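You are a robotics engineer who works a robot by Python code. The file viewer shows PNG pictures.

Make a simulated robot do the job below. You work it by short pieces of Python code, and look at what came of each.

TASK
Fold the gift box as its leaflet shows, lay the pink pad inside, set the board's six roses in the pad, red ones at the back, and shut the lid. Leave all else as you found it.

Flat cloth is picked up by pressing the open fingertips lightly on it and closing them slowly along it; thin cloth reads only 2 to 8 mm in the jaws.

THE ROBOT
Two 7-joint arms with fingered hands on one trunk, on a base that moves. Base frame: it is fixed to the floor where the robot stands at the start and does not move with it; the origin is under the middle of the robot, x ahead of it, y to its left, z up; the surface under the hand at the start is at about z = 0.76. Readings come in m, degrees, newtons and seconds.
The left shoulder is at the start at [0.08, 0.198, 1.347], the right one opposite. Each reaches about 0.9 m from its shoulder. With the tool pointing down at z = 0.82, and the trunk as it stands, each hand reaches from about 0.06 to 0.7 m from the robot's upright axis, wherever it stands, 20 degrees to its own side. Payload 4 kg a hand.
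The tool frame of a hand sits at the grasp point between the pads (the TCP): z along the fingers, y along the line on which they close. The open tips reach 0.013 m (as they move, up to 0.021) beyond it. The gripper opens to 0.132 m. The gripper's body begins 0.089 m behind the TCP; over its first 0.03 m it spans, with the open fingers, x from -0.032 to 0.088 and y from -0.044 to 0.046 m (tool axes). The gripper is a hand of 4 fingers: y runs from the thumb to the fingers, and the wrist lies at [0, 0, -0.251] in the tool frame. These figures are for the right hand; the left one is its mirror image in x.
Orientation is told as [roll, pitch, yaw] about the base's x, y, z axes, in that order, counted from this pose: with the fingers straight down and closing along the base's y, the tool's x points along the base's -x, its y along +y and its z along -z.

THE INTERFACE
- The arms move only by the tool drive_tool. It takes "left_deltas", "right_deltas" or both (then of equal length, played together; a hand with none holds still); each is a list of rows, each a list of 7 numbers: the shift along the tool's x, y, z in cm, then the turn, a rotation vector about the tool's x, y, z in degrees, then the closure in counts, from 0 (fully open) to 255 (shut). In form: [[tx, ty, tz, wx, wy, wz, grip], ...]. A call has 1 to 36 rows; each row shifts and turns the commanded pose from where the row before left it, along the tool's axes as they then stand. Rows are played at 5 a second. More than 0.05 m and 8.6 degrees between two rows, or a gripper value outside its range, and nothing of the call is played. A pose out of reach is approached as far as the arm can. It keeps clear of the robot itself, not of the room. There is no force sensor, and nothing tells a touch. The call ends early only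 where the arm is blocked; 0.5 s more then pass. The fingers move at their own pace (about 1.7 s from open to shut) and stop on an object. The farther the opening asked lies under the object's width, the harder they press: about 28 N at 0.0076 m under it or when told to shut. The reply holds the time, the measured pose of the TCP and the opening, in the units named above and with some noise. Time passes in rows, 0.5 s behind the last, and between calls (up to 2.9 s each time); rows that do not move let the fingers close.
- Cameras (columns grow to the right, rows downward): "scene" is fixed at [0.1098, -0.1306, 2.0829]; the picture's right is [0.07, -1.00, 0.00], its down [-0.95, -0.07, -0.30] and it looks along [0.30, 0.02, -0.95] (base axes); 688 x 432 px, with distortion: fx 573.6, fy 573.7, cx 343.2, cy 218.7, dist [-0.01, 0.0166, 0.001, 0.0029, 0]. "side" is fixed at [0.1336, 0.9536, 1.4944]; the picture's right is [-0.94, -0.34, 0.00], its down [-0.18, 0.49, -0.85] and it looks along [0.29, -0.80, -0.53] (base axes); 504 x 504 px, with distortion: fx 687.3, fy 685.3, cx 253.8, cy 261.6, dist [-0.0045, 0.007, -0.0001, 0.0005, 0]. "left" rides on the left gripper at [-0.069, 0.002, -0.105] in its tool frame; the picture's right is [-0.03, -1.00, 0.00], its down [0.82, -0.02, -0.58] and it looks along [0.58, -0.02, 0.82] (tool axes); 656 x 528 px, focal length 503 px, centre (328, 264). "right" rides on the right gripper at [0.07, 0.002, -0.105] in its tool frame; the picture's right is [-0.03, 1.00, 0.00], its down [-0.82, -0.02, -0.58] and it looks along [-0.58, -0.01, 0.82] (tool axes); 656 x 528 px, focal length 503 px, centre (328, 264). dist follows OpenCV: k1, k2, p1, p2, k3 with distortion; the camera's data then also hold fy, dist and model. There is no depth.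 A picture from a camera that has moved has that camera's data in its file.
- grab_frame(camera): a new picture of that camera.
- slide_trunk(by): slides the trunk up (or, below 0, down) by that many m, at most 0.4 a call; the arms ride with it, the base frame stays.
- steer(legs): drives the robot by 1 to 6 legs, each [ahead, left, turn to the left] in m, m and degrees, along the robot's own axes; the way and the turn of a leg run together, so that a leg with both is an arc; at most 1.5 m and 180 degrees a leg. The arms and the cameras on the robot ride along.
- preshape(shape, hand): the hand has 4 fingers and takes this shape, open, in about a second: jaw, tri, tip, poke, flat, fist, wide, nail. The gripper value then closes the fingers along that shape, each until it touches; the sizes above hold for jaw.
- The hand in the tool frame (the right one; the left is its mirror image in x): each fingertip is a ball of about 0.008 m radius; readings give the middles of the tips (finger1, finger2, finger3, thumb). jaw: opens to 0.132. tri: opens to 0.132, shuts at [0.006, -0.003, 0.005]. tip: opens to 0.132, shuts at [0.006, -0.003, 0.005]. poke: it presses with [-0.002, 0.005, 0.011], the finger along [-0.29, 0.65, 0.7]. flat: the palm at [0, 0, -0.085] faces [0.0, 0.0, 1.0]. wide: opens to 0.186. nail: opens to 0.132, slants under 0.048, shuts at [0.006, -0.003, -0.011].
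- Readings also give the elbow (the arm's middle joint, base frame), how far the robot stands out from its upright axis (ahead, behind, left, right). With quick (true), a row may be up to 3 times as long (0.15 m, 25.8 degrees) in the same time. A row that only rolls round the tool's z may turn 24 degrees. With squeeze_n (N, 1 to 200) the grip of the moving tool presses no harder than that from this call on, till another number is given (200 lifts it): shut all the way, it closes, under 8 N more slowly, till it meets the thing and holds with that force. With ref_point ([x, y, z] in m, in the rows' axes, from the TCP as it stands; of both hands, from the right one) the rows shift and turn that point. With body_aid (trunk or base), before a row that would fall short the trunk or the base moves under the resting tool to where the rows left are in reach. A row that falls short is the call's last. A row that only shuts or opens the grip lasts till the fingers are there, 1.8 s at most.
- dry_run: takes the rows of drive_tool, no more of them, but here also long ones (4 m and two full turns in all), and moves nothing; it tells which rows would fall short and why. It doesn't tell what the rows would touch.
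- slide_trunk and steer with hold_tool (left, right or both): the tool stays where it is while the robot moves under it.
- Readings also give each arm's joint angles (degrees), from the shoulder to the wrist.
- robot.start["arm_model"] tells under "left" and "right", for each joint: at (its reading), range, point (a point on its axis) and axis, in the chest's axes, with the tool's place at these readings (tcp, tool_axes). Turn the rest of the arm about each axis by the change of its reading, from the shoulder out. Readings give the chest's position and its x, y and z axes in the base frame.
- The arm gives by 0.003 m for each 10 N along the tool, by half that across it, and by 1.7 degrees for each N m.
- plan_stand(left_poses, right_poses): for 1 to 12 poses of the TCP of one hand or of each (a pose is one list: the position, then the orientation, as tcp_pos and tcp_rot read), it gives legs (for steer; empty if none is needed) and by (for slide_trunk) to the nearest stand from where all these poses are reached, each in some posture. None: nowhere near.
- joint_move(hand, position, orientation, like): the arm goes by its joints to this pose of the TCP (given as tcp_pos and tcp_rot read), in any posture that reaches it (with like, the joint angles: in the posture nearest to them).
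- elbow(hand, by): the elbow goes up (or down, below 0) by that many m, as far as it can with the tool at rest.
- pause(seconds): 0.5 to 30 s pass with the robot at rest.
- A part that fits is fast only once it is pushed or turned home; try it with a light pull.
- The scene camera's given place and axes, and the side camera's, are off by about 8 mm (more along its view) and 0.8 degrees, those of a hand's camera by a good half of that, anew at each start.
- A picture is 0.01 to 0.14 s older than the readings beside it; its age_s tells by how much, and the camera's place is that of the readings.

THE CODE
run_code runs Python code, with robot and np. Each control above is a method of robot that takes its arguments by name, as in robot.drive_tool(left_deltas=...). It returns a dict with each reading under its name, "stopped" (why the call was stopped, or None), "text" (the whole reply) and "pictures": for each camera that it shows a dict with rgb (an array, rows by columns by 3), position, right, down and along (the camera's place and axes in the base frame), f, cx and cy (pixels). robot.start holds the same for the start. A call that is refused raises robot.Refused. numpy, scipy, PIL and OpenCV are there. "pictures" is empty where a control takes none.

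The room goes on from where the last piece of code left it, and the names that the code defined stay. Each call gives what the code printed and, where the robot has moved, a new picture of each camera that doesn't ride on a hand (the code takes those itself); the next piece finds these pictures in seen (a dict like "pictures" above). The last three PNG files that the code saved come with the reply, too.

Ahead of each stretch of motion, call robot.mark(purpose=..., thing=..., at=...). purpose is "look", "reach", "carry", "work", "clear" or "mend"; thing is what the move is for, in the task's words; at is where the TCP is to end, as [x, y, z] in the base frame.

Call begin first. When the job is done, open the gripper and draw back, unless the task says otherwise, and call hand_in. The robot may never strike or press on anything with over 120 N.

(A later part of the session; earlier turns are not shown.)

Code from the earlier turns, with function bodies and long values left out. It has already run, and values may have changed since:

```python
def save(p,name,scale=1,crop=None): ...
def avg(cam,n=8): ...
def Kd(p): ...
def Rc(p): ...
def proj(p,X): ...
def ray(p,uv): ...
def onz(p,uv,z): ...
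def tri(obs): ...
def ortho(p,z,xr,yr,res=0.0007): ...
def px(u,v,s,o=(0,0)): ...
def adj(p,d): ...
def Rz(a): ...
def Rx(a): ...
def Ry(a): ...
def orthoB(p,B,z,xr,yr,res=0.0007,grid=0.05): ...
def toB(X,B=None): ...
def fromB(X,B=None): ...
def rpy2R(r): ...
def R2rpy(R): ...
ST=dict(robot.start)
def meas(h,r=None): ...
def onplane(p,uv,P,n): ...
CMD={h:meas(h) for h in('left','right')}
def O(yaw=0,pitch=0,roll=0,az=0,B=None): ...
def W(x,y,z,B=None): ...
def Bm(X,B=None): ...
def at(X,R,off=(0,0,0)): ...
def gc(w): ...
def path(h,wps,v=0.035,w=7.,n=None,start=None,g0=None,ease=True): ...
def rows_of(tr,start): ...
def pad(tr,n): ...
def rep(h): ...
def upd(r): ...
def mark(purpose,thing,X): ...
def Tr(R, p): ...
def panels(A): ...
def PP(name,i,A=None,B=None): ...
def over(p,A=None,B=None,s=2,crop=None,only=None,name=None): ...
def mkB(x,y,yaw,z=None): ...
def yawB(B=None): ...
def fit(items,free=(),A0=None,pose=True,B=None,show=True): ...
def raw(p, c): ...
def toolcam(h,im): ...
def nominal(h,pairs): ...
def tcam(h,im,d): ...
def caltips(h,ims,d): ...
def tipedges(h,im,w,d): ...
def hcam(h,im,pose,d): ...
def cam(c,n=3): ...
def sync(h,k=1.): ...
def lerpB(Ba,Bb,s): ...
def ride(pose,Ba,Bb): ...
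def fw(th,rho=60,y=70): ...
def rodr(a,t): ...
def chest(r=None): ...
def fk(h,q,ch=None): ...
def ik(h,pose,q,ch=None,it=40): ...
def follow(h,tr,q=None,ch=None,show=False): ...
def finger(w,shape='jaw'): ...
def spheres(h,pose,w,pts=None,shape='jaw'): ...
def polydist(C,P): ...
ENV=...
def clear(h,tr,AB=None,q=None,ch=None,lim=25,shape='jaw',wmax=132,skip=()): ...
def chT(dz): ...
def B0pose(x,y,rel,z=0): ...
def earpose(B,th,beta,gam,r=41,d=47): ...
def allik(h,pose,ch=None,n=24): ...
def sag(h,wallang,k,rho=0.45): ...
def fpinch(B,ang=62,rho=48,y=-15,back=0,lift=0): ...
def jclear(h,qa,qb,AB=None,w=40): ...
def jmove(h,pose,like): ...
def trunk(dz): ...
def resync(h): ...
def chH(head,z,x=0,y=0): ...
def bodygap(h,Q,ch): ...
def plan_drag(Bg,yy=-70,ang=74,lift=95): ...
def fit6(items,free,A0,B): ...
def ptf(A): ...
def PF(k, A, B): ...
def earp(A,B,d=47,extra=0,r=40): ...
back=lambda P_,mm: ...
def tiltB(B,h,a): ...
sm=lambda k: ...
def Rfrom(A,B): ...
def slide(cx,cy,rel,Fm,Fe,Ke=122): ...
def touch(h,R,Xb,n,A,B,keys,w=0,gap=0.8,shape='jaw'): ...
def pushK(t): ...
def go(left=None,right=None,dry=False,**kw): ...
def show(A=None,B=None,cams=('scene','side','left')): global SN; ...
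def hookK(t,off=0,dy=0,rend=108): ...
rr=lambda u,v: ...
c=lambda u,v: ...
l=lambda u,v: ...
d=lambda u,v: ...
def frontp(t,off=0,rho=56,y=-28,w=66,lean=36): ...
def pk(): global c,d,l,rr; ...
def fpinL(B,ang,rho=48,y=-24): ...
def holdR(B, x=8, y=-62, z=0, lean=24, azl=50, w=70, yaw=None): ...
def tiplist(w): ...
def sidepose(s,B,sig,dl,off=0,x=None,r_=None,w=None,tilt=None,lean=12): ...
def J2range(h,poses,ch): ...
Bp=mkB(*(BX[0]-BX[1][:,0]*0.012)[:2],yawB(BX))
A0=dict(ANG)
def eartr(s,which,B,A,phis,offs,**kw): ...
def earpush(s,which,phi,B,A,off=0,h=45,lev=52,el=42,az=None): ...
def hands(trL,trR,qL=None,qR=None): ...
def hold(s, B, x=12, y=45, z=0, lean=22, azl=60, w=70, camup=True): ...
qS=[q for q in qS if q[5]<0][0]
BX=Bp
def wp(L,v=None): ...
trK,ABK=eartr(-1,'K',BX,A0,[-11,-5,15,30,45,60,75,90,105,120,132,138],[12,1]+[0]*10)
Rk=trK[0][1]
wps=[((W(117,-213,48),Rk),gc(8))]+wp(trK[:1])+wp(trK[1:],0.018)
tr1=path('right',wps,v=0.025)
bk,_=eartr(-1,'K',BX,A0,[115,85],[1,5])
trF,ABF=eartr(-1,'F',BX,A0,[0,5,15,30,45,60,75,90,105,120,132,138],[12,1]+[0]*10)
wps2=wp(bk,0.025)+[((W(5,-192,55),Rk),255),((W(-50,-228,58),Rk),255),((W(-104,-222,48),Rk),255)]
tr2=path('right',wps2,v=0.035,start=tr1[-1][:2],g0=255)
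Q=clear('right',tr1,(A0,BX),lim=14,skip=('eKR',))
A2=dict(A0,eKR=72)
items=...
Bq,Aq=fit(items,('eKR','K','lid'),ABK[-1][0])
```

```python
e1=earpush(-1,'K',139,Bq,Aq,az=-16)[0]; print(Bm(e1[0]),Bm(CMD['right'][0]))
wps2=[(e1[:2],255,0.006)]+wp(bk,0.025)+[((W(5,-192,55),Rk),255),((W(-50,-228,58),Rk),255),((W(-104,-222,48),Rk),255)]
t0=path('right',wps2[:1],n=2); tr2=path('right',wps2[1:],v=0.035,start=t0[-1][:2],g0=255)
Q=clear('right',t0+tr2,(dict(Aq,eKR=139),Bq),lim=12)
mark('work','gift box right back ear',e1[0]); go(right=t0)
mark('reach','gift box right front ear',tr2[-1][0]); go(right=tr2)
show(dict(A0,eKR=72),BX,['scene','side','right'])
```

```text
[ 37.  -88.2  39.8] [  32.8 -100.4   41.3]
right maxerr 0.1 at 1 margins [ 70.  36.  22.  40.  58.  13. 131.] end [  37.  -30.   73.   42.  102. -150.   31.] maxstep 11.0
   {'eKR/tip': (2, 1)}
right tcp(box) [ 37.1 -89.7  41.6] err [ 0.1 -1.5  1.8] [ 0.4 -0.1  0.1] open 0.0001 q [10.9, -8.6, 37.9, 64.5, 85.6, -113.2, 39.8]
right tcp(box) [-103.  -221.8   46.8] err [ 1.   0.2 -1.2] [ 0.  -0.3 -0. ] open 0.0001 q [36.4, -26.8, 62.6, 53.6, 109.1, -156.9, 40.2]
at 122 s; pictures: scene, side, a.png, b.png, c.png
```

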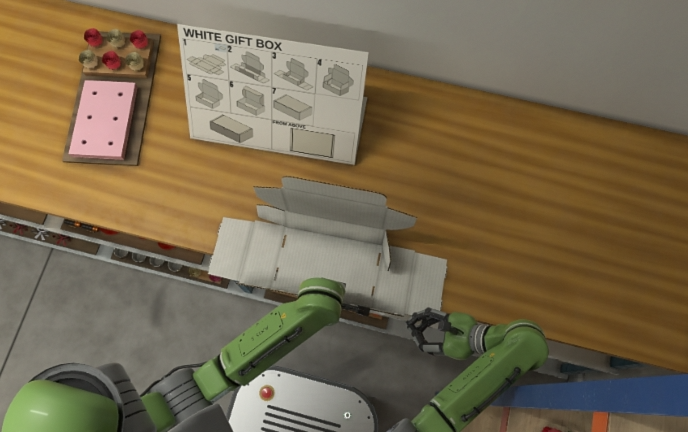

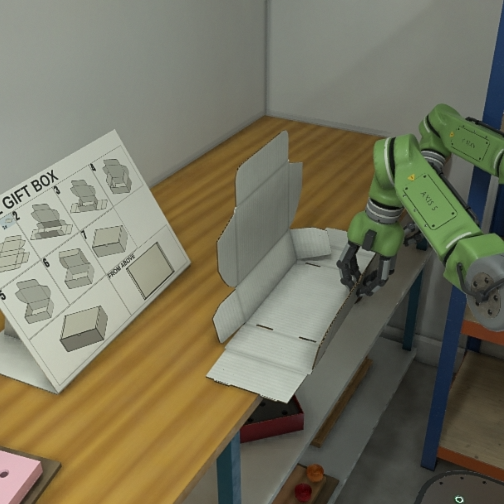

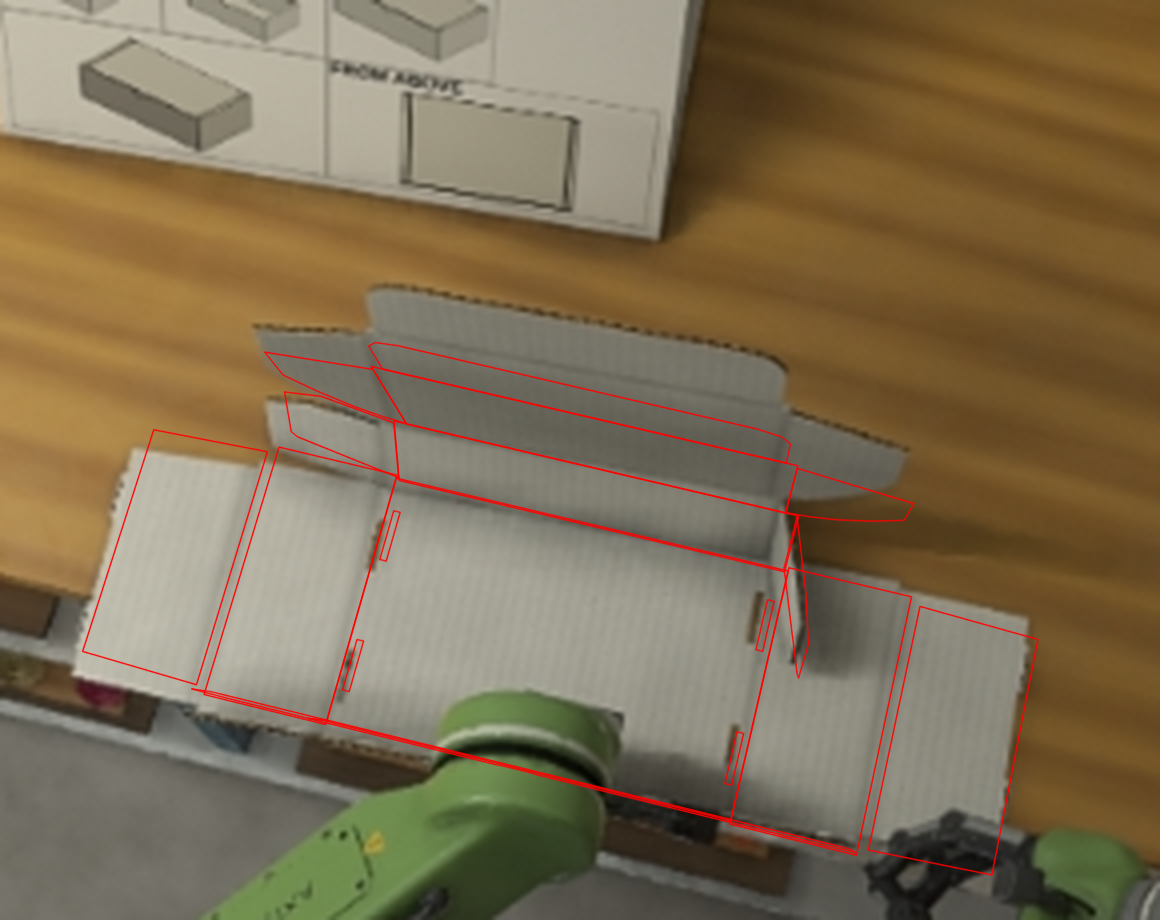

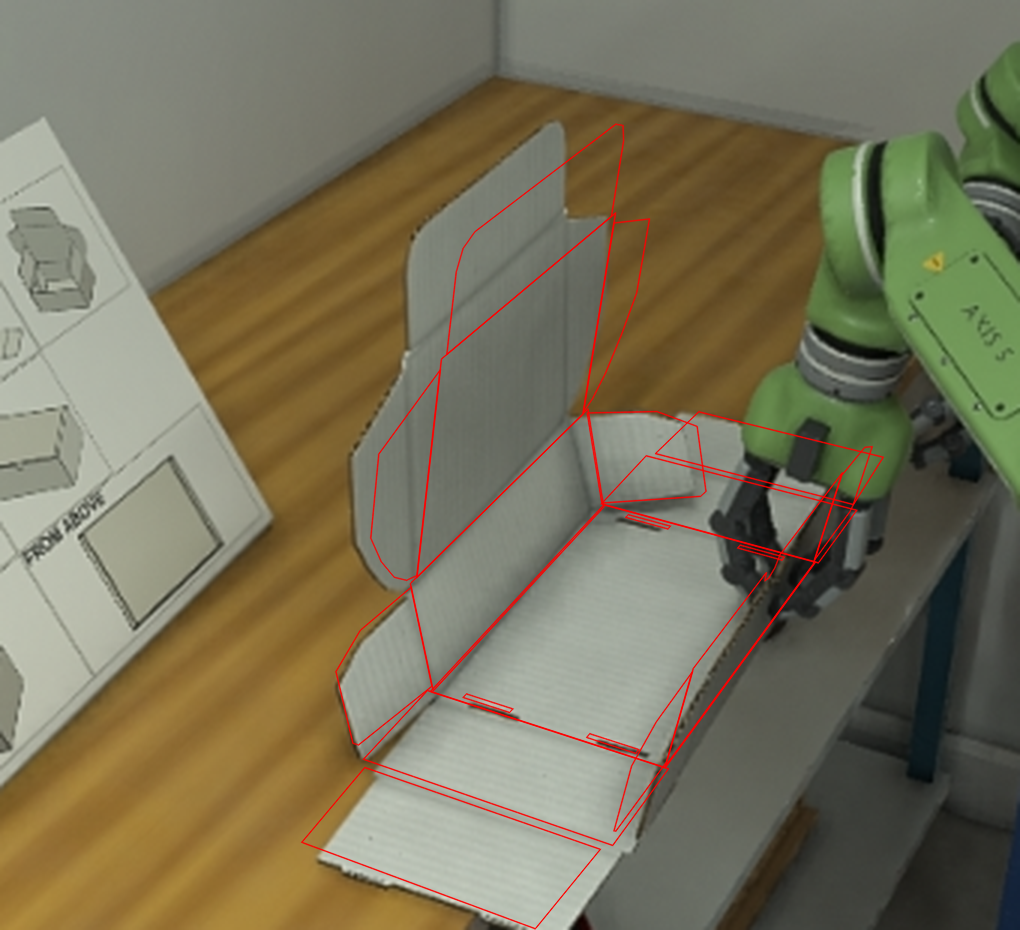

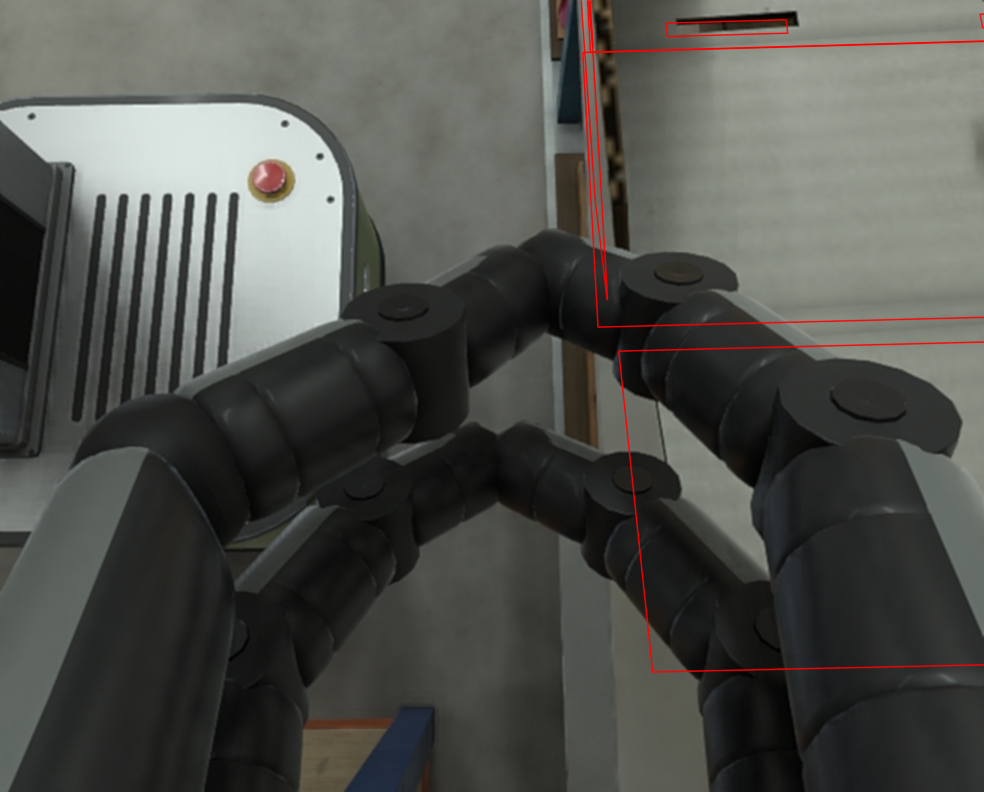

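```python
pk()
items=[c(133,449)+('bL',2),c(75,675)+('bL',3),c(376,545)+('slotL1',None),c(345,675)+('slotL-1',None),c(755,617)+('slotR1',None),c(730,748)+('slotR-1',None),c(1029,618)+('bR',2),d(318,858)+('bL',2),d(493,712)+('slotL1',None),d(622,749)+('slotL-1',None),d(643,524)+('slotR1',None),rr(737,19)+('slotR-1',None),c(909,450)+('dR',5),c(254,326)+('dL',5),d(609,218)+('dR',5),c(793,663)+('eKR',3),d(693,492)+('eKR',2),c(266,401)+('eKL',3),d(361,758)+('eKL',2),d(408,597)+('K',2)]
Bq,Aq=fit(items,('eKR','K','lid','eKL'),dict(A0,eKR=70)); print(Bm(Bq[0]),yawB(Bq)-yawB(BX))
BX=Bq; ANG=dict(Aq); sync('right')
trF,ABF=eartr(-1,'F',BX,ANG,[0,5,15,30,45,60,75,90,105,120,132,141],[11,1]+[0]*10,h=44)
tr1=path('right',wp(trF[:1])+wp(trF[1:],0.018),v=0.025); print(len(tr1),Bm(CMD['right'][0]),Bm(trF[0][0]))
Q=clear('right',tr1,(ANG,BX),lim=14,skip=('eFR',)); print(hands([meas('left')+(255,)],tr1),J2range('right',tr1[:4],chest()))
r=go(right=tr1,dry=True)
```

```text
pose [ 0.4    -0.0612  0.7624] -6.0 in B0 [-76.2 245.1   0. ] {'eKR': np.float64(75.6), 'K': np.float64(77.2), 'lid': np.float64(10.9), 'eKL': np.float64(-9.8)} res [0.4 0.5 0.1 0.3 0.2 1.  0.6 0.3 0.3 0.  1.1 0.2 0.5 0.7 1.3 8.1 0.9 0.3
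 0.5 1.6]
[-2.2  4.3  0. ] 2.5872756214279278
12 [-110.9 -221.3   46.8] [-111.9 -186.3   28.9]
right maxerr 0.1 at 11 margins [ 73.  38.  31.  43.  61.  13. 138.] end [  11.  -11.   52.   47.   96. -136.   32.] maxstep 4.0
   {'eKR/fing': (-1, 11), 'sR/tip': (9, 3), 'bR/tip': (10, 3)}
(37, 11, 'tip', 'tip') [(34, -8, -30), (31, -10, -31), (30, -8, -29), (29, -6, -26)]
dry 12 every row is in reach
right fingertips at the last pose, as now bent (base frame): [[0.364, -0.138, 0.813], [0.361, -0.164, 0.788], [0.352, -0.165, 0.788], [0.357, -0.143, 0.816]]
at 122 s; pictures: scene, side
```

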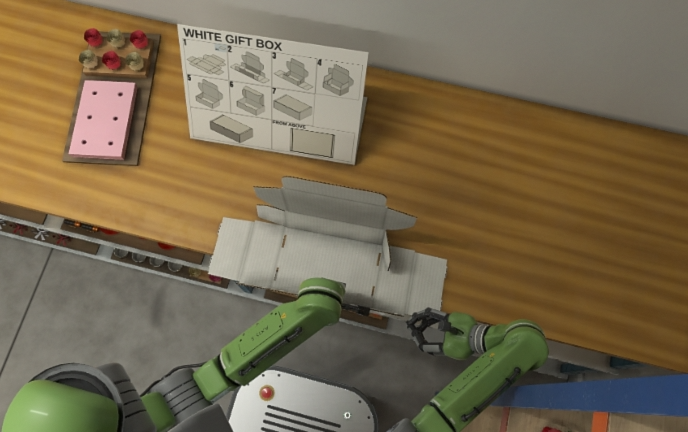

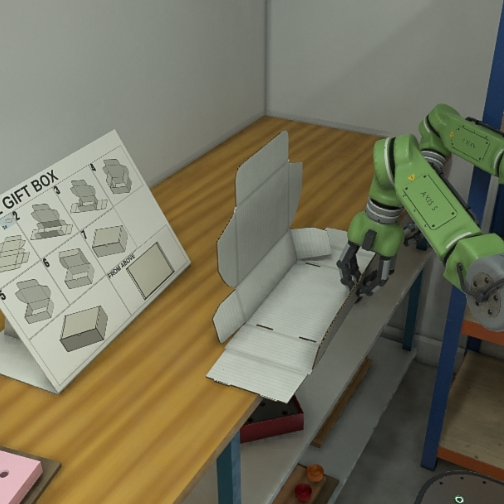

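```python
mark('work','gift box right front ear',tr1[-1][0]); r=go(right=tr1)
show(ABF[-1][0],BX,['scene','side','right'])
```

```text
right tcp(box) [-35.1 -99.4  41.2] err [-1.7 -1.1  1.7] [-0.   0.1  0.1] open 0.0001 q [11.4, -12.0, 52.3, 48.2, 96.1, -136.3, 32.9]
at 125 s; pictures: scene, side, a.png, b.png, c.png
```

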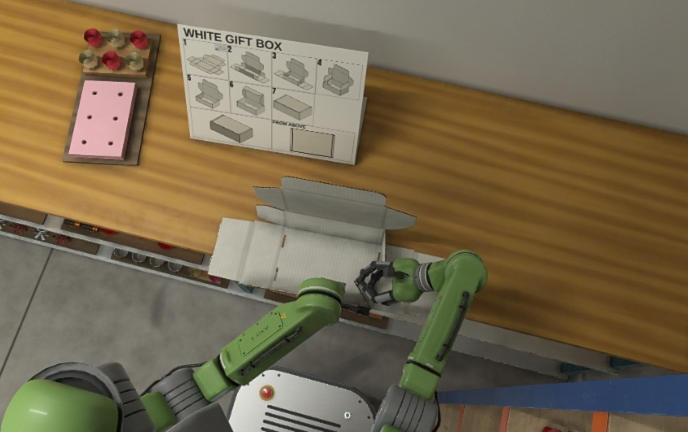

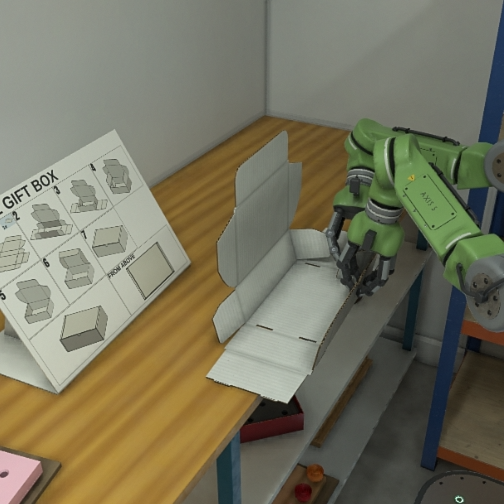

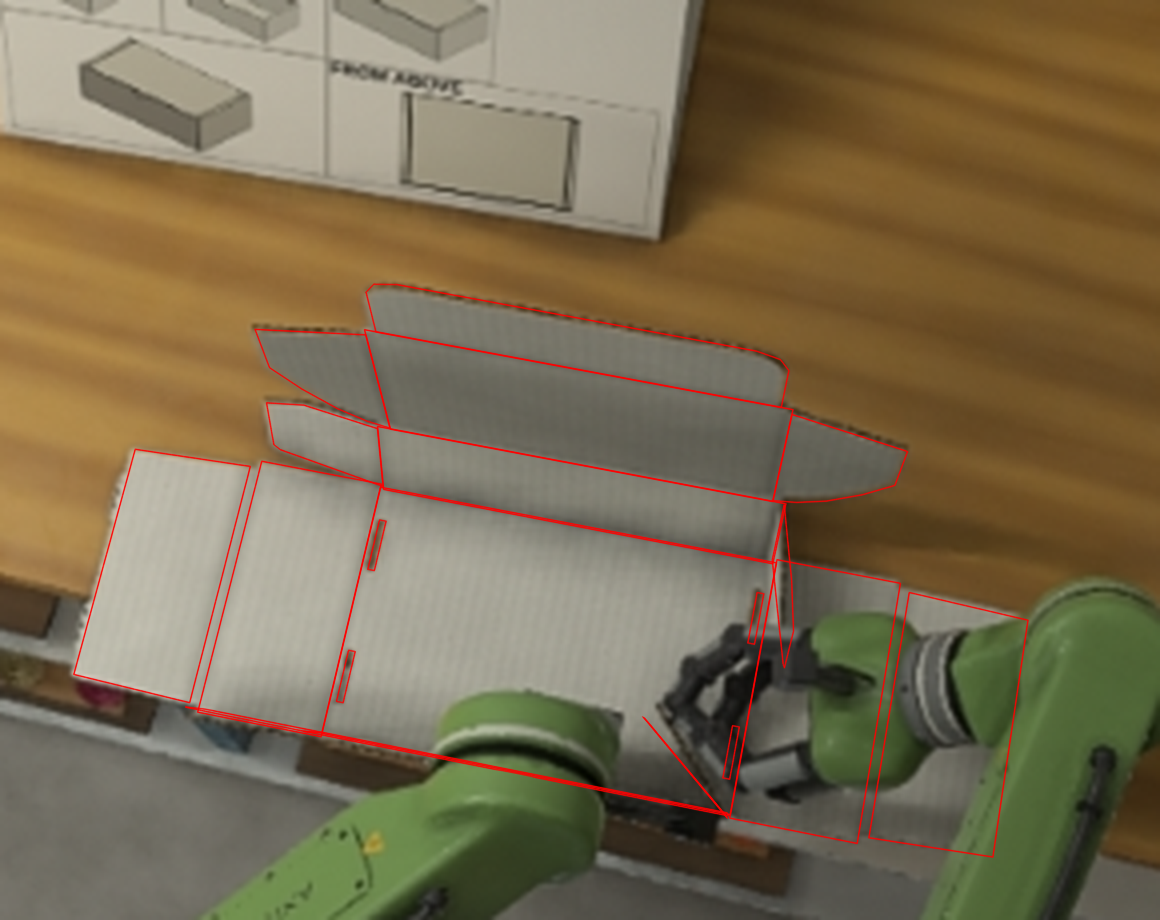

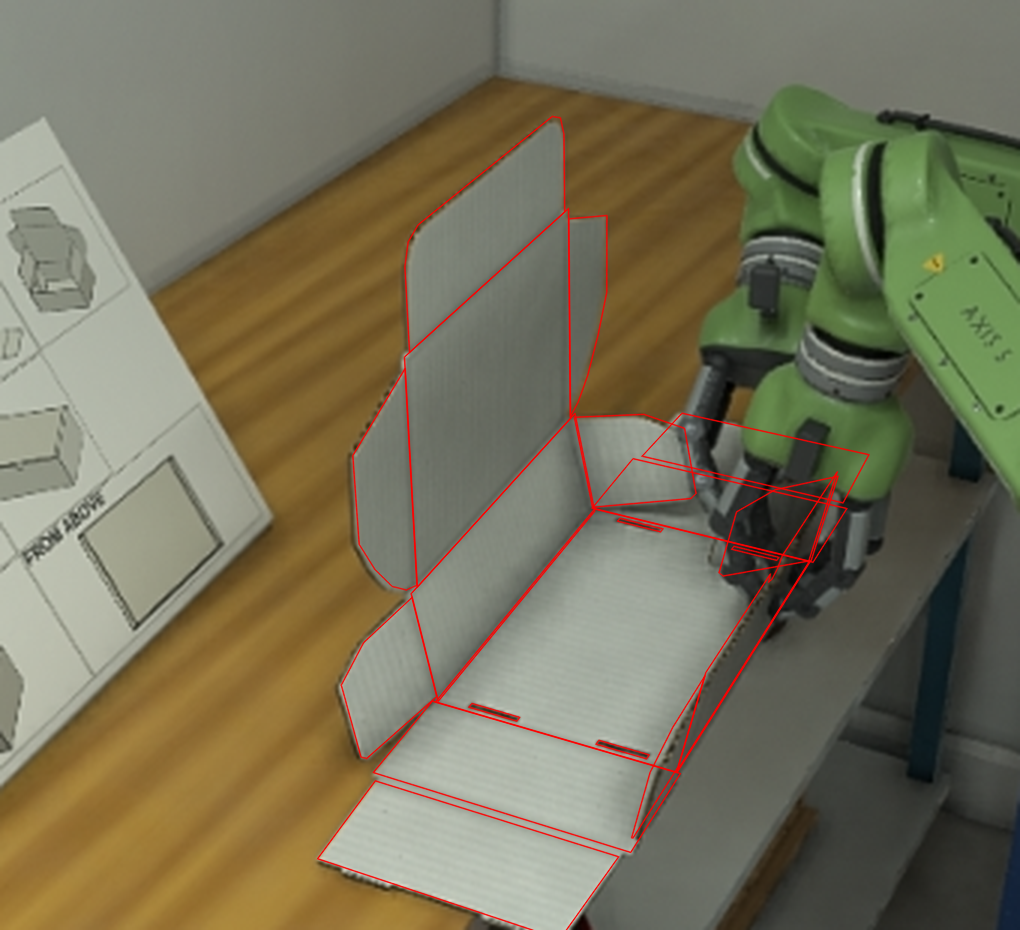

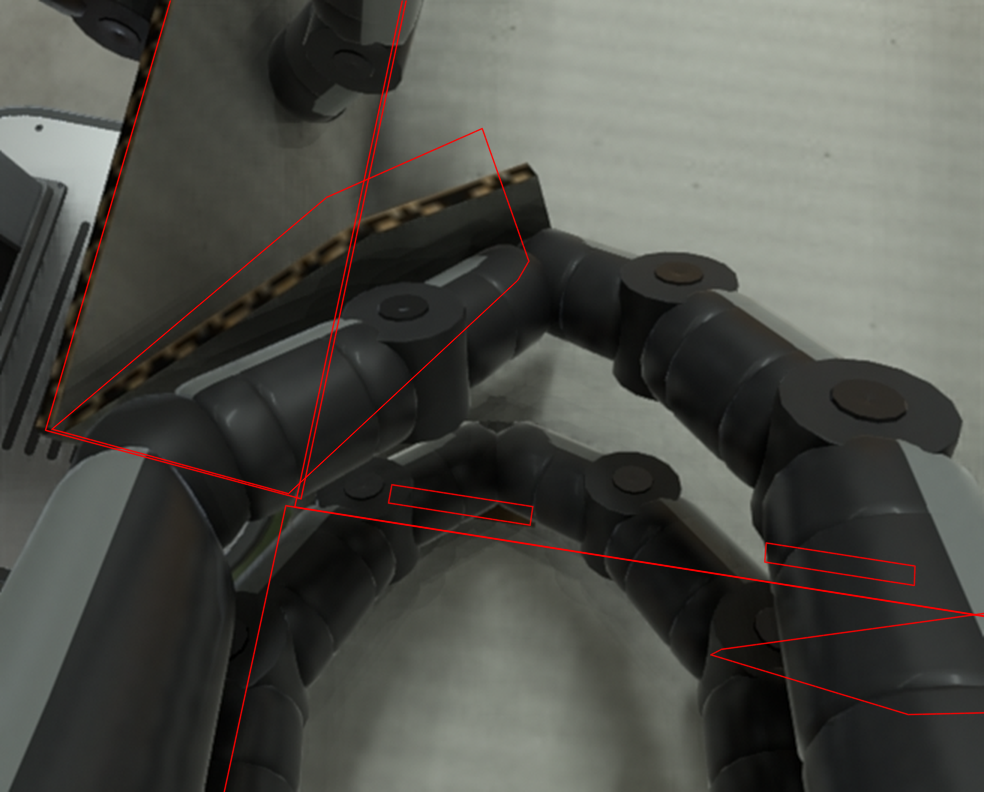

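```python
pk(); print(ST['right_fingertips'])
Bq,Aq=fit([rr(528,164)+('eFR',3),rr(352,222)+('eFR',4),rr(45,425)+('eFR',5)],('eFR','F'),ABF[-1][0],pose=False)
pinL=meas('left')+(255,)
A1=dict(ANG); A1.update(eFR=74,eKL=72,eFL=72,F=74)
sd=[sidepose(1,BX,sg,dl) for sg,dl in [(0,0),(10,0),(22,0),(45,0),(70,0),(90,0),(92,25),(92,50),(92,75),(90,90),(90,120),(90,150),(90,165),(90,180)]]
trS=[a[0] for a in sd]
for azl,lean,x,y,w in[(45,20,12,52,50),(55,20,10,45,50),(55,22,12,48,44),(35,18,16,58,56),(20,16,20,55,60)]:
    Hh=hold(-1,BX,x=x,y=y,lean=lean,azl=azl,w=w); q=ik('right',Hh[:2],[-13,-12,40,78,44,-111,90])[0]
    print(azl,lean,x,y,w,hands([pinL],[Hh],None,q),hands(trS,[Hh],qS,q),J2range('right',[Hh],chest())); clear('right',[Hh],(A1,BX),q,lim=22,skip=('floor','table'))
print(Bm(ENV['table'][0]),Bm(ENV['table'][3]))
```

```text
[[0.0177, 0.0099, 0.0068], [-0.0183, 0.005, 0.0043], [-0.0184, -0.0034, 0.004], [0.0177, 0.0016, 0.0013]]
pose [ 0.4    -0.0612  0.7624] -6.0 in B0 [-76.2 245.1   0. ] {'eFR': np.float64(133.8), 'F': np.float64(80.0)} res [6.1 2.3 5.1]
45 20 12 52 50 (4, 0, 'fing', 'body') (42, 11, 'fing', 'fing') [(-16, -5, -27)]
right maxerr 0.0 at 0 margins [ 92.  52.  58.  68. 121.  60.  82.] end [ -15.  -14.   37.   79.   43. -104.   90.] maxstep 0
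   {'K/tip': (12, 0), 'eKR/fing': (16, 0), 'K/fing': (19, 0), 'lid/fing': (20, 0)}
55 20 10 45 50 (4, 0, 'fing', 'fing') (39, 11, 'fing', 'fing') [(-15, -4, -26)]
right maxerr 0.0 at 0 margins [ 92.  54.  58.  69. 117.  57.  90.] end [ -15.  -12.   37.   78.   47. -107.   82.] maxstep 0
   {'K/tip': (15, 0), 'K/fing': (17, 0), 'lid/fing': (18, 0)}
55 22 12 48 44 (6, 0, 'fing', 'fing') (45, 11, 'fing', 'fing') [(-14, -5, -27)]
right maxerr 0.0 at 0 margins [ 93.  53.  58.  68. 116.  59.  93.] end [ -14.  -13.   37.   79.   48. -105.   79.] maxstep 0
   {'K/tip': (16, 0), 'K/fing': (18, 0), 'lid/fing': (19, 0)}
35 18 16 58 56 (1, 0, 'wrist', 'fore') (40, 11, 'fing', 'fing') [(-17, -4, -26)]
right maxerr 0.0 at 0 margins [ 90.  53.  57.  69. 125.  60.  71.] end [ -17.  -13.   38.   78.   39. -104.  101.] maxstep 0
   {'K/tip': (7, 0), 'eKR/fing': (7, 0), 'K/fing': (16, 0), 'lid/cam': (17, 0), 'lid/fing': (19, 0)}
20 16 20 55 60 (-12, 0, 'wrist', 'fore') (37, 11, 'fing', 'fing') [(-19, -2, -24)]
right maxerr 0.0 at 0 margins [ 88.  54.  56.  72. 130.  59.  53.] end [ -19.  -12.   39.   75.   34. -105.  119.] maxstep 0
   {'lid/cam': (2, 0), 'K/tip': (6, 0), 'eKR/fing': (10, 0), 'K/fing': (15, 0)}
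[ -100.3 -1141.3    -1.6] [  27.3 1155.2   -1.6]
at 125 s; pictures: none, as the robot has not moved
```

```python
A1=dict(ANG); A1.update(eFR=73,F=80); A2=dict(A1,F=74)
# right: back out along the arc, up, over
bk,_=eartr(-1,'F',BX,ANG,[115,88],[1,6],h=44); Rk=bk[-1][1]
Hh=hold(-1,BX,x=8,y=52,lean=20,azl=50,w=50); up=np.array([0,0,1.])
Hup=(Hh[0]-Hh[1][:,2]*0.105,Hh[1])
trRa=path('right',wp(bk,0.025)+[((W(-18,-168,75),Rk),255),((W(-12,-150,125),O(yaw=-110,roll=36)),gc(20))],v=0.03)
trRb=path('right',[(Hup,gc(50)),((Hh[0]-Hh[1][:,2]*0.03,Hh[1]),gc(50)),((Hh[0]+up*0.008,Hh[1]),gc(50))],v=0.025,start=trRa[-1][:2],g0=trRa[-1][2])
# left: open, lift, over to the left front ear
pl,Rl=meas('left')
trF,ABF=eartr(1,'F',BX,A2,[0,5,15,30,45,60,75,90,105,120,132,141],[13,1]+[0]*10,h=44); Rf=trF[0][1]
trLa=[(pl,Rl,gc(26))]
trLb=path('left',[((pl-Rl[:,2]*0.05,Rl),gc(26)),((W(-92,60,115),O(yaw=-90,roll=-18,pitch=-4)),gc(20)),((W(-104,175,105),O(yaw=-90,roll=-42)),gc(8)),((W(-112,210,58),Rf),255)],v=0.035,start=(pl,Rl),g0=gc(26))
print(len(trRa),len(trRb),len(trLb))
Q=clear('right',trRa,(A1,BX),lim=12,skip=('eFR',)); Q=clear('right',trRb,(A2,BX),Q[-1],lim=20,skip=('floor','table'))
QL=clear('left',trLb,(A2,BX),lim=20); print(hands(trLa,trRa),hands(trLb,trRb))
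print(J2range('left',trLb[::2]+trF[:3],chest()))
QL2=clear('left',trF,ABF,QL[-1],lim=12); print(hands(trF,[Hh],QL[-1],Q[-1]))
trK,ABK=eartr(1,'K',BX,A2,[-10,-5,15,30,45,60,75,90,105,120,132,141],[12,1]+[0]*10); QL3=clear('left',trK,ABK,QL2[-1],lim=12); print(np.round(QL3[0]),hands(trK,[Hh],QL2[-1],Q[-1]))
```

```text
10 10 11
right maxerr 0.0 at 8 margins [ 86.  45.  20.  40.  61.  18. 103.] end [  14.  -21.   75.   48.   92. -142.   69.] maxstep 8.0
   {'eKR/fing': (1, 0)}
right maxerr 0.1 at 2 margins [92. 31. 20. 52. 78. 27. 82.] end [ -15.  -23.   58.   64.   43. -100.   82.] maxstep 11.0
   {'eKR/fing': (17, 8), 'K/tip': (18, 9)}
left maxerr 0.0 at 2 margins [65. 20. 18. 52. 60. 13. 84.] end [  38.  -40.   73.   54.  103. -149.   35.] maxstep 14.0
   {'F/tip': (8, 0), 'F/fing': (10, 0), 'eFL/tip': (12, 10)}
(41, 0, 'tip', 'tip') (28, 2, 'fing', 'fing')
[(-41, -7, -34), (-38, -7, -36), (-12, -15, -46), (14, -17, -48), (32, -15, -42), (38, -14, -38), (35, -17, -40), (34, -15, -38), (33, -13, -36)]
left maxerr 0.1 at 11 margins [ 72.  28.  32.  48.  67.  23. 139.] end [  14.  -21.   58.   51.   93. -130.   32.] maxstep 5.0
   {'eFL/fing': (-2, 1), 'eFL/tip': (1, 1), 'sL/tip': (9, 2), 'bL/tip': (12, 2)}
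(71, 11, 'tip', 'fing')
left maxerr 0.1 at 0 margins [ 85.  48.  40.  23.  75.  40. 138.] end [  13.  -17.   54.   52.   83. -108.   34.] maxstep 7.0
   {'eKL/fing': (-3, 1), 'eKL/tip': (0, 1), 'table/tip': (3, 0), 'sL/tip': (10, 2), 'bL/tip': (12, 2)}
[  20.   28.   24.   25.   83. -114.   16.] (79, 11, 'tip', 'tip')
at 125 s; pictures: none, as the robot has not moved
```

```python
Rk=trK[0][1]
trLb=path('left',[((pl-Rl[:,2]*0.05,Rl),gc(26)),((W(-62,50,118),O(yaw=-90,roll=-14,pitch=-4)),gc(22)),((W(5,190,112),O(yaw=-90,roll=-38)),gc(14)),((W(85,238,80),Rk),gc(8))],v=0.035,start=(pl,Rl),g0=gc(26))
QL=clear('left',trLb,(A2,BX),lim=30); print(len(trLb),hands(trLb,trRb,None,Q[0])); print(J2range('left',trLb,chest()))
r1=go(right=trRa+trRb,left=pad([(CMD['left'][0],CMD['left'][1],255)],len(trRa)-1)+trLa+trLb,dry=True)
```

```text
left maxerr 0.1 at 5 margins [65. 31. 28. 34. 64. 18. 84.] end [  28.   15.   37.   36.   96. -137.   34.] maxstep 13.0
   {'F/tip': (9, 0), 'F/fing': (11, 0)}
13 (27, 2, 'fing', 'fing')
[(-41, -8, -34), (-41, -6, -34), (-37, -6, -35), (-25, -7, -37), (-13, -8, -37), (-3, -7, -36), (7, -5, -33), (15, -2, -28), (21, 1, -22), (24, 6, -15), (26, 12, -4), (28, 17, 11), (28, 21, 20)]
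dry 23 every row is in reach
left fingertips at the last pose, as now bent (base frame): [[0.517, 0.153, 0.852], [0.518, 0.177, 0.825], [0.506, 0.178, 0.825], [0.505, 0.153, 0.852]]
right fingertips at the last pose, as now bent (base frame): [[0.433, -0.097, 0.793], [0.405, -0.117, 0.782], [0.399, -0.111, 0.782], [0.426, -0.092, 0.797]]
at 125 s; pictures: scene, side
```

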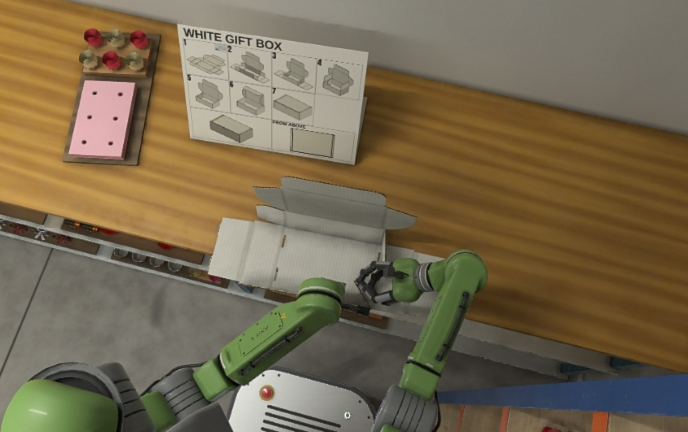

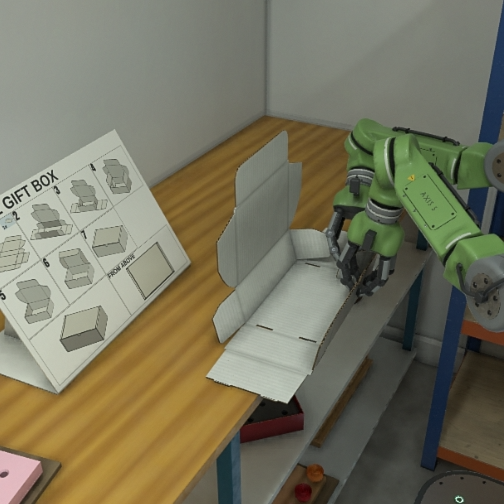

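```python
pl,Rl=CMD['left']
trLa=pad([(pl,Rl,255)],len(trRa)-3)+[(pl,Rl,gc(w_)) for w_ in(10,20,26)]
trLb=path('left',[((pl-Rl[:,2]*0.05,Rl),gc(26)),((W(-58,50,120),O(yaw=-90,roll=-14,pitch=-2)),gc(22)),((W(8,190,112),O(yaw=-90,roll=-38)),gc(14)),((W(85,238,80),Rk),gc(8))],v=0.035,start=(pl,Rl),g0=gc(26))
trRb2=[trRa[-1]]*2+trRb
print(hands(trLb,trRb2))
mark('clear','gift box right front ear',trRa[-1][0]); r=go(left=trLa,right=trRa)
if not r['stopped']:
    mark('reach','gift box floor and left back ear',trLb[-1][0]); r=go(left=trLb,right=trRb2)
show(A2,BX,['scene','side','left'])
```

```text
(56, 0, 'cam', 'fing')
left tcp(box) [-85.2 -24.3  46.6] err [2.2 2.1 0.1] [-0.4 -0.4  0.1] open 0.0253 q [-40.9, -26.9, 54.5, 78.8, 35.7, -122.1, 81.8]
right tcp(box) [ -11.4 -149.2  126.5] err [0.6 0.8 1.5] [-0.3  0.1 -0. ] open 0.0202 q [13.6, -23.1, 78.5, 46.5, 91.2, -141.2, 68.1]
left tcp(box) [ 86.3 241.4  78.8] err [ 1.3  3.4 -1.2] [-0.4 -0.4  0.2] open 0.0087 q [28.4, 13.1, 43.1, 32.4, 96.7, -136.2, 32.7]
right tcp(box) [ 17.9 -39.   31.3] err [0.1 1.4 3.2] [0.1 0.1 0. ] open 0.0497 q [-15.0, -25.8, 62.7, 62.5, 43.6, -100.7, 83.1]
at 132 s; pictures: scene, side, a.png, b.png, c.png
```

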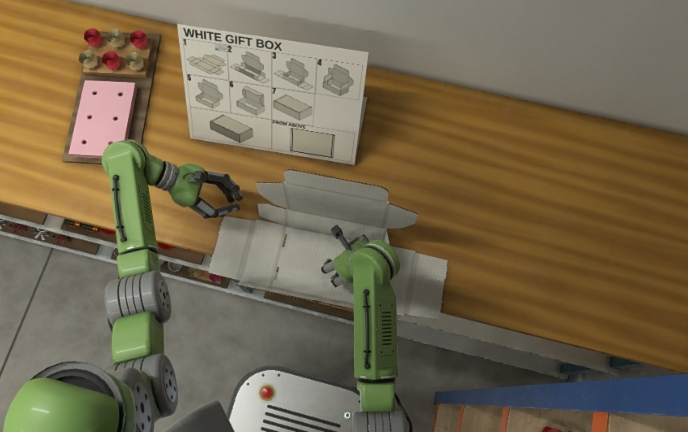

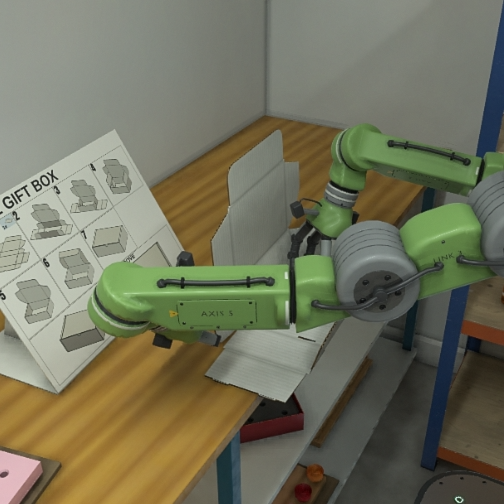

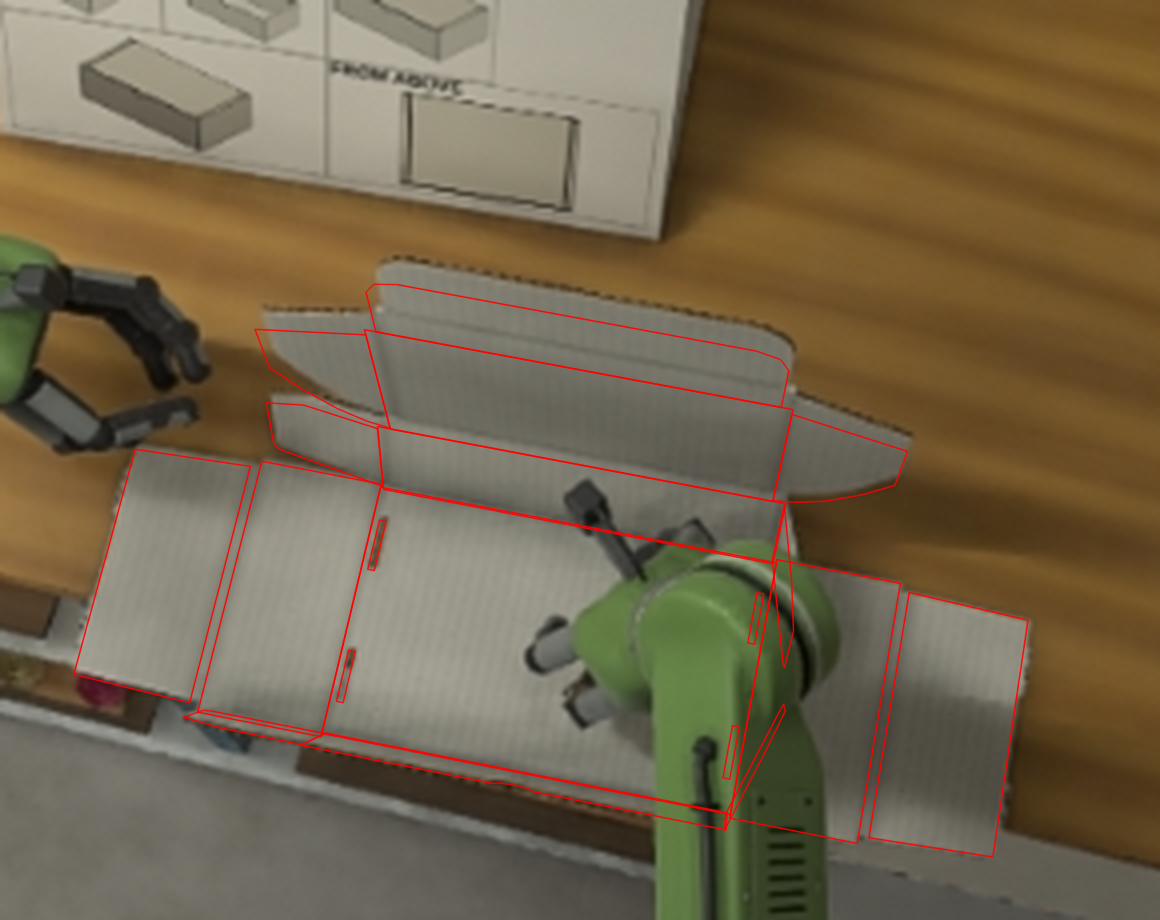

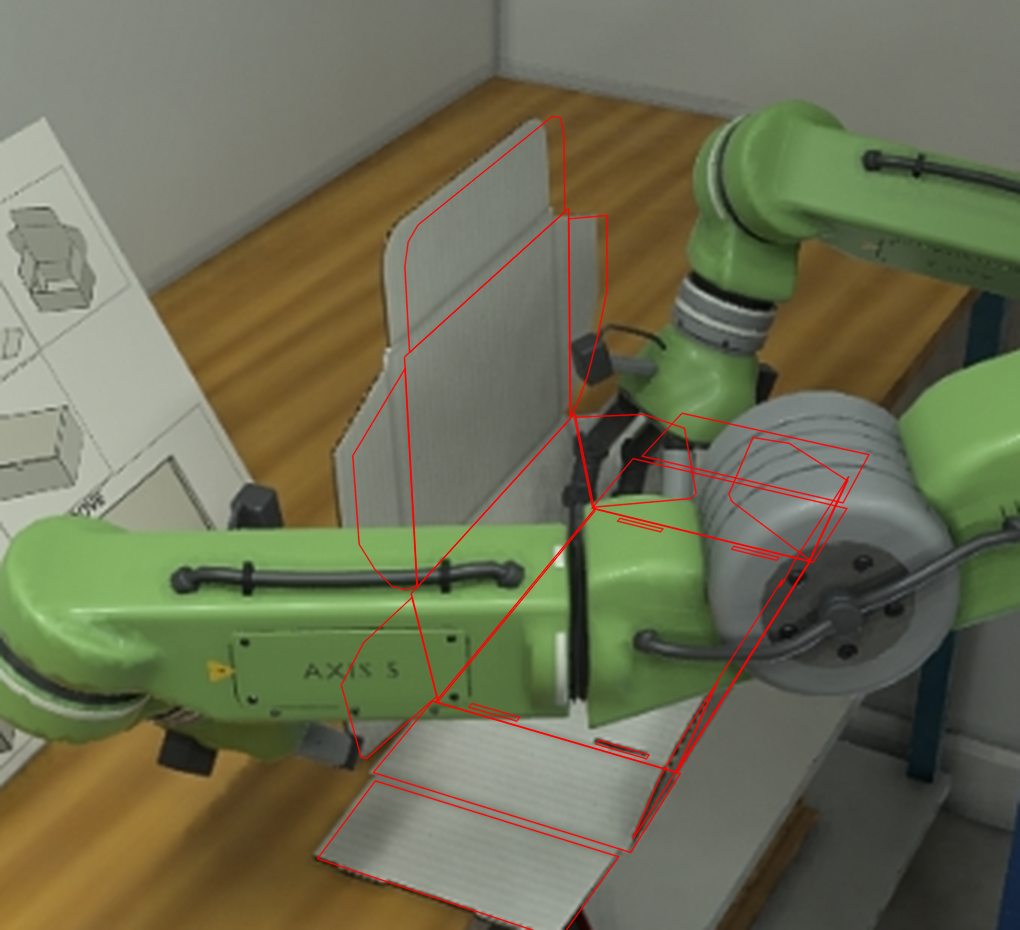

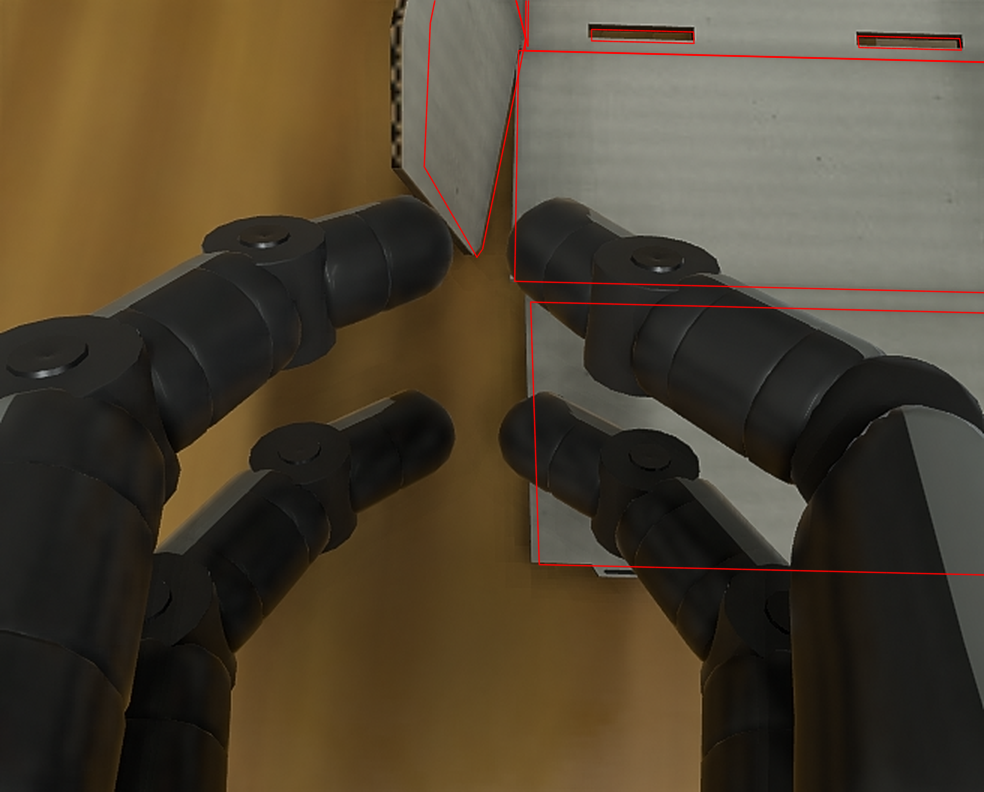

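```python
pk()
items=[c(133,449)+('bL',2),c(75,675)+('bL',3),c(376,545)+('slotL1',None),c(345,675)+('slotL-1',None),c(1029,618)+('bR',2),c(994,856)+('bR',3),d(316,857)+('bL',2),l(641,33)+('slotL1',None),l(909,41)+('slotL-1',None),c(912,436)+('dR',5),c(263,309)+('dL',5),d(598,217)+('dR',5),d(335,455)+('dL',5),c(271,395)+('eKL',3),l(401,166)+('eKL',3),l(477,253)+('eKL',2)]
Bq,Aq=fit(items,('K','lid','eKL'),A2); print(Bm(Bq[0]),yawB(Bq)-yawB(BX))
BX=Bq; ANG=dict(Aq); sync('left'); sync('right')
Hh=hold(-1,BX,x=8,y=52,lean=20,azl=50,w=50,z=-6); Hh=(Hh[0],CMD['right'][1],Hh[2]); print(Bm(Hh[0]),Bm(CMD['right'][0]))
trR=path('right',[(Hh[:2],Hh[2])],n=4)
trK,ABK=eartr(1,'K',BX,ANG,[-10,-5,15,30,45,60,75,90,105,120,132,143],[11,1]+[0]*10,h=46); Rk=trK[0][1]
tr1=path('left',[((trK[0][0]+BX[1]@[-0.006,0.032,0.022],Rk),255)]+wp(trK[:1])+wp(trK[1:],0.017),v=0.022); print(len(tr1),[Bm(t[0]).tolist() for t in tr1[:6]])
Q=clear('left',tr1,(ANG,BX),lim=14,skip=('eKL',)); print(hands(tr1,[Hh]))
r=go(left=tr1,right=trR,dry=True)
```

```text
pose [ 0.3995 -0.0621  0.7624] -6.2 in B0 [-76.5 244.1   0. ] {'K': np.float64(70.7), 'lid': np.float64(16.3), 'eKL': np.float64(-9.0)} res [1.1 0.6 0.6 0.5 1.2 0.9 0.4 0.4 0.7 0.1 0.8 1.4 0.6 0.2 0.3 0.9]
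[-0.4 -1.   0. ] -0.271174919574519
[ 17.8 -40.4  14.1] [ 18.4 -37.9  31.3]
16 [[93.7, 239.4, 73.0], [107.4, 231.4, 62.3], [118.5, 219.6, 50.0], [123.3, 202.8, 36.6], [126.6, 183.5, 23.9], [117.0, 184.4, 26.4]]
left maxerr 0.1 at 15 margins [ 80.  51.  45.  27.  70.  30. 133.] end [  13.  -14.   48.   59.   84. -112.   39.] maxstep 6.0
   {'table/tip': (1, 4), 'sL/tip': (12, 7)}
(83, 15, 'tip', 'fing')
dry 16 every row is in reach
left fingertips at the last pose, as now bent (base frame): [[0.467, 0.014, 0.819], [0.466, 0.037, 0.792], [0.442, 0.036, 0.792], [0.443, 0.011, 0.819]]
right fingertips at the last pose, as now bent (base frame): [[0.448, -0.116, 0.776], [0.424, -0.14, 0.764], [0.378, -0.092, 0.764], [0.402, -0.069, 0.776]]
at 132 s; pictures: scene, side
```

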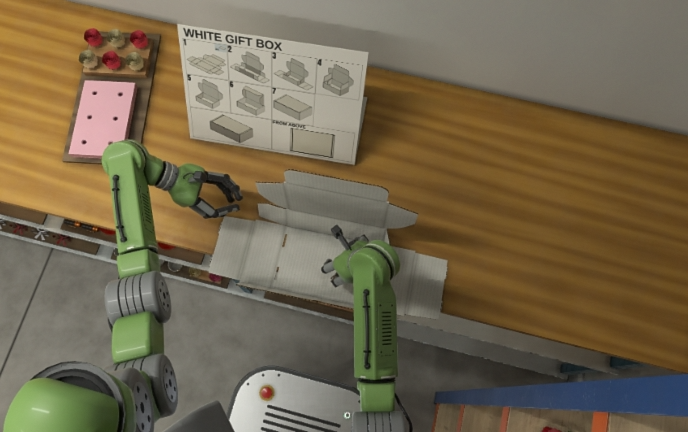

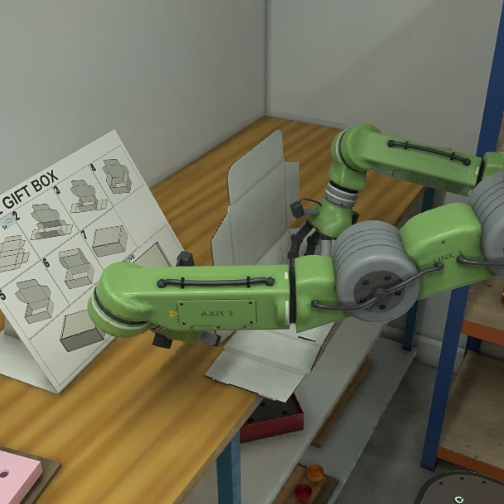

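```python
trK[0]=(trK[0][0]+[0,0,.008],)+trK[0][1:]; trK[1]=(trK[1][0]+[0,0,.005],)+trK[1][1:]; trK[2]=(trK[2][0]+[0,0,.002],)+trK[2][1:]
ta=path('left',[((trK[0][0]+BX[1]@[-0.006,0.032,0.018],Rk),255)]+wp(trK[:1]),v=0.022); tb=path('left',wp(trK[1:],0.017),start=ta[-1][:2],g0=255)
tr1=path('left',[((trK[0][0]+BX[1]@[-0.006,0.032,0.018],Rk),255)]+wp(trK[:1])+wp(trK[1:],0.017),v=0.022)
Q=clear('left',tr1,(ANG,BX),lim=14,skip=('eKL',))
mark('work','gift box left back ear',tr1[-1][0]); r=go(left=tr1,right=trR,squeeze_n=25)
print(ST['right_fingertips'],ST['left_fingertips'])
show(ABK[-1][0],BX,['scene','side','left'])
```

```text
left maxerr 0.1 at 15 margins [ 80.  51.  45.  27.  70.  30. 133.] end [  13.  -14.   48.   59.   84. -112.   39.] maxstep 6.0
   {'table/tip': (8, 4), 'sL/tip': (13, 7)}
left tcp(box) [46.1 95.5 47.2] err [ 2.3 -1.4  1.8] [-0.6 -0.4  0. ] open 0.0 q [12.9, -14.2, 48.6, 58.1, 84.9, -111.5, 38.0]
right tcp(box) [ 18.4 -41.3  20.2] err [ 0.6 -1.   6.1] [-0.  -0.2 -0.2] open 0.05 q [-14.6, -25.4, 62.3, 61.0, 42.5, -98.5, 81.5]
[[0.0172, 0.0323, 0.0051], [-0.0181, 0.034, 0.0049], [-0.0183, -0.0324, 0.0047], [0.0183, -0.0335, 0.0055]] [[-0.0183, 0.0049, 0.0042], [0.0184, 0.0041, 0.0037], [0.0175, -0.0053, 0.0048], [-0.0191, -0.0044, 0.0038]]
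at 136 s; pictures: scene, side, a.png, b.png, c.png
```

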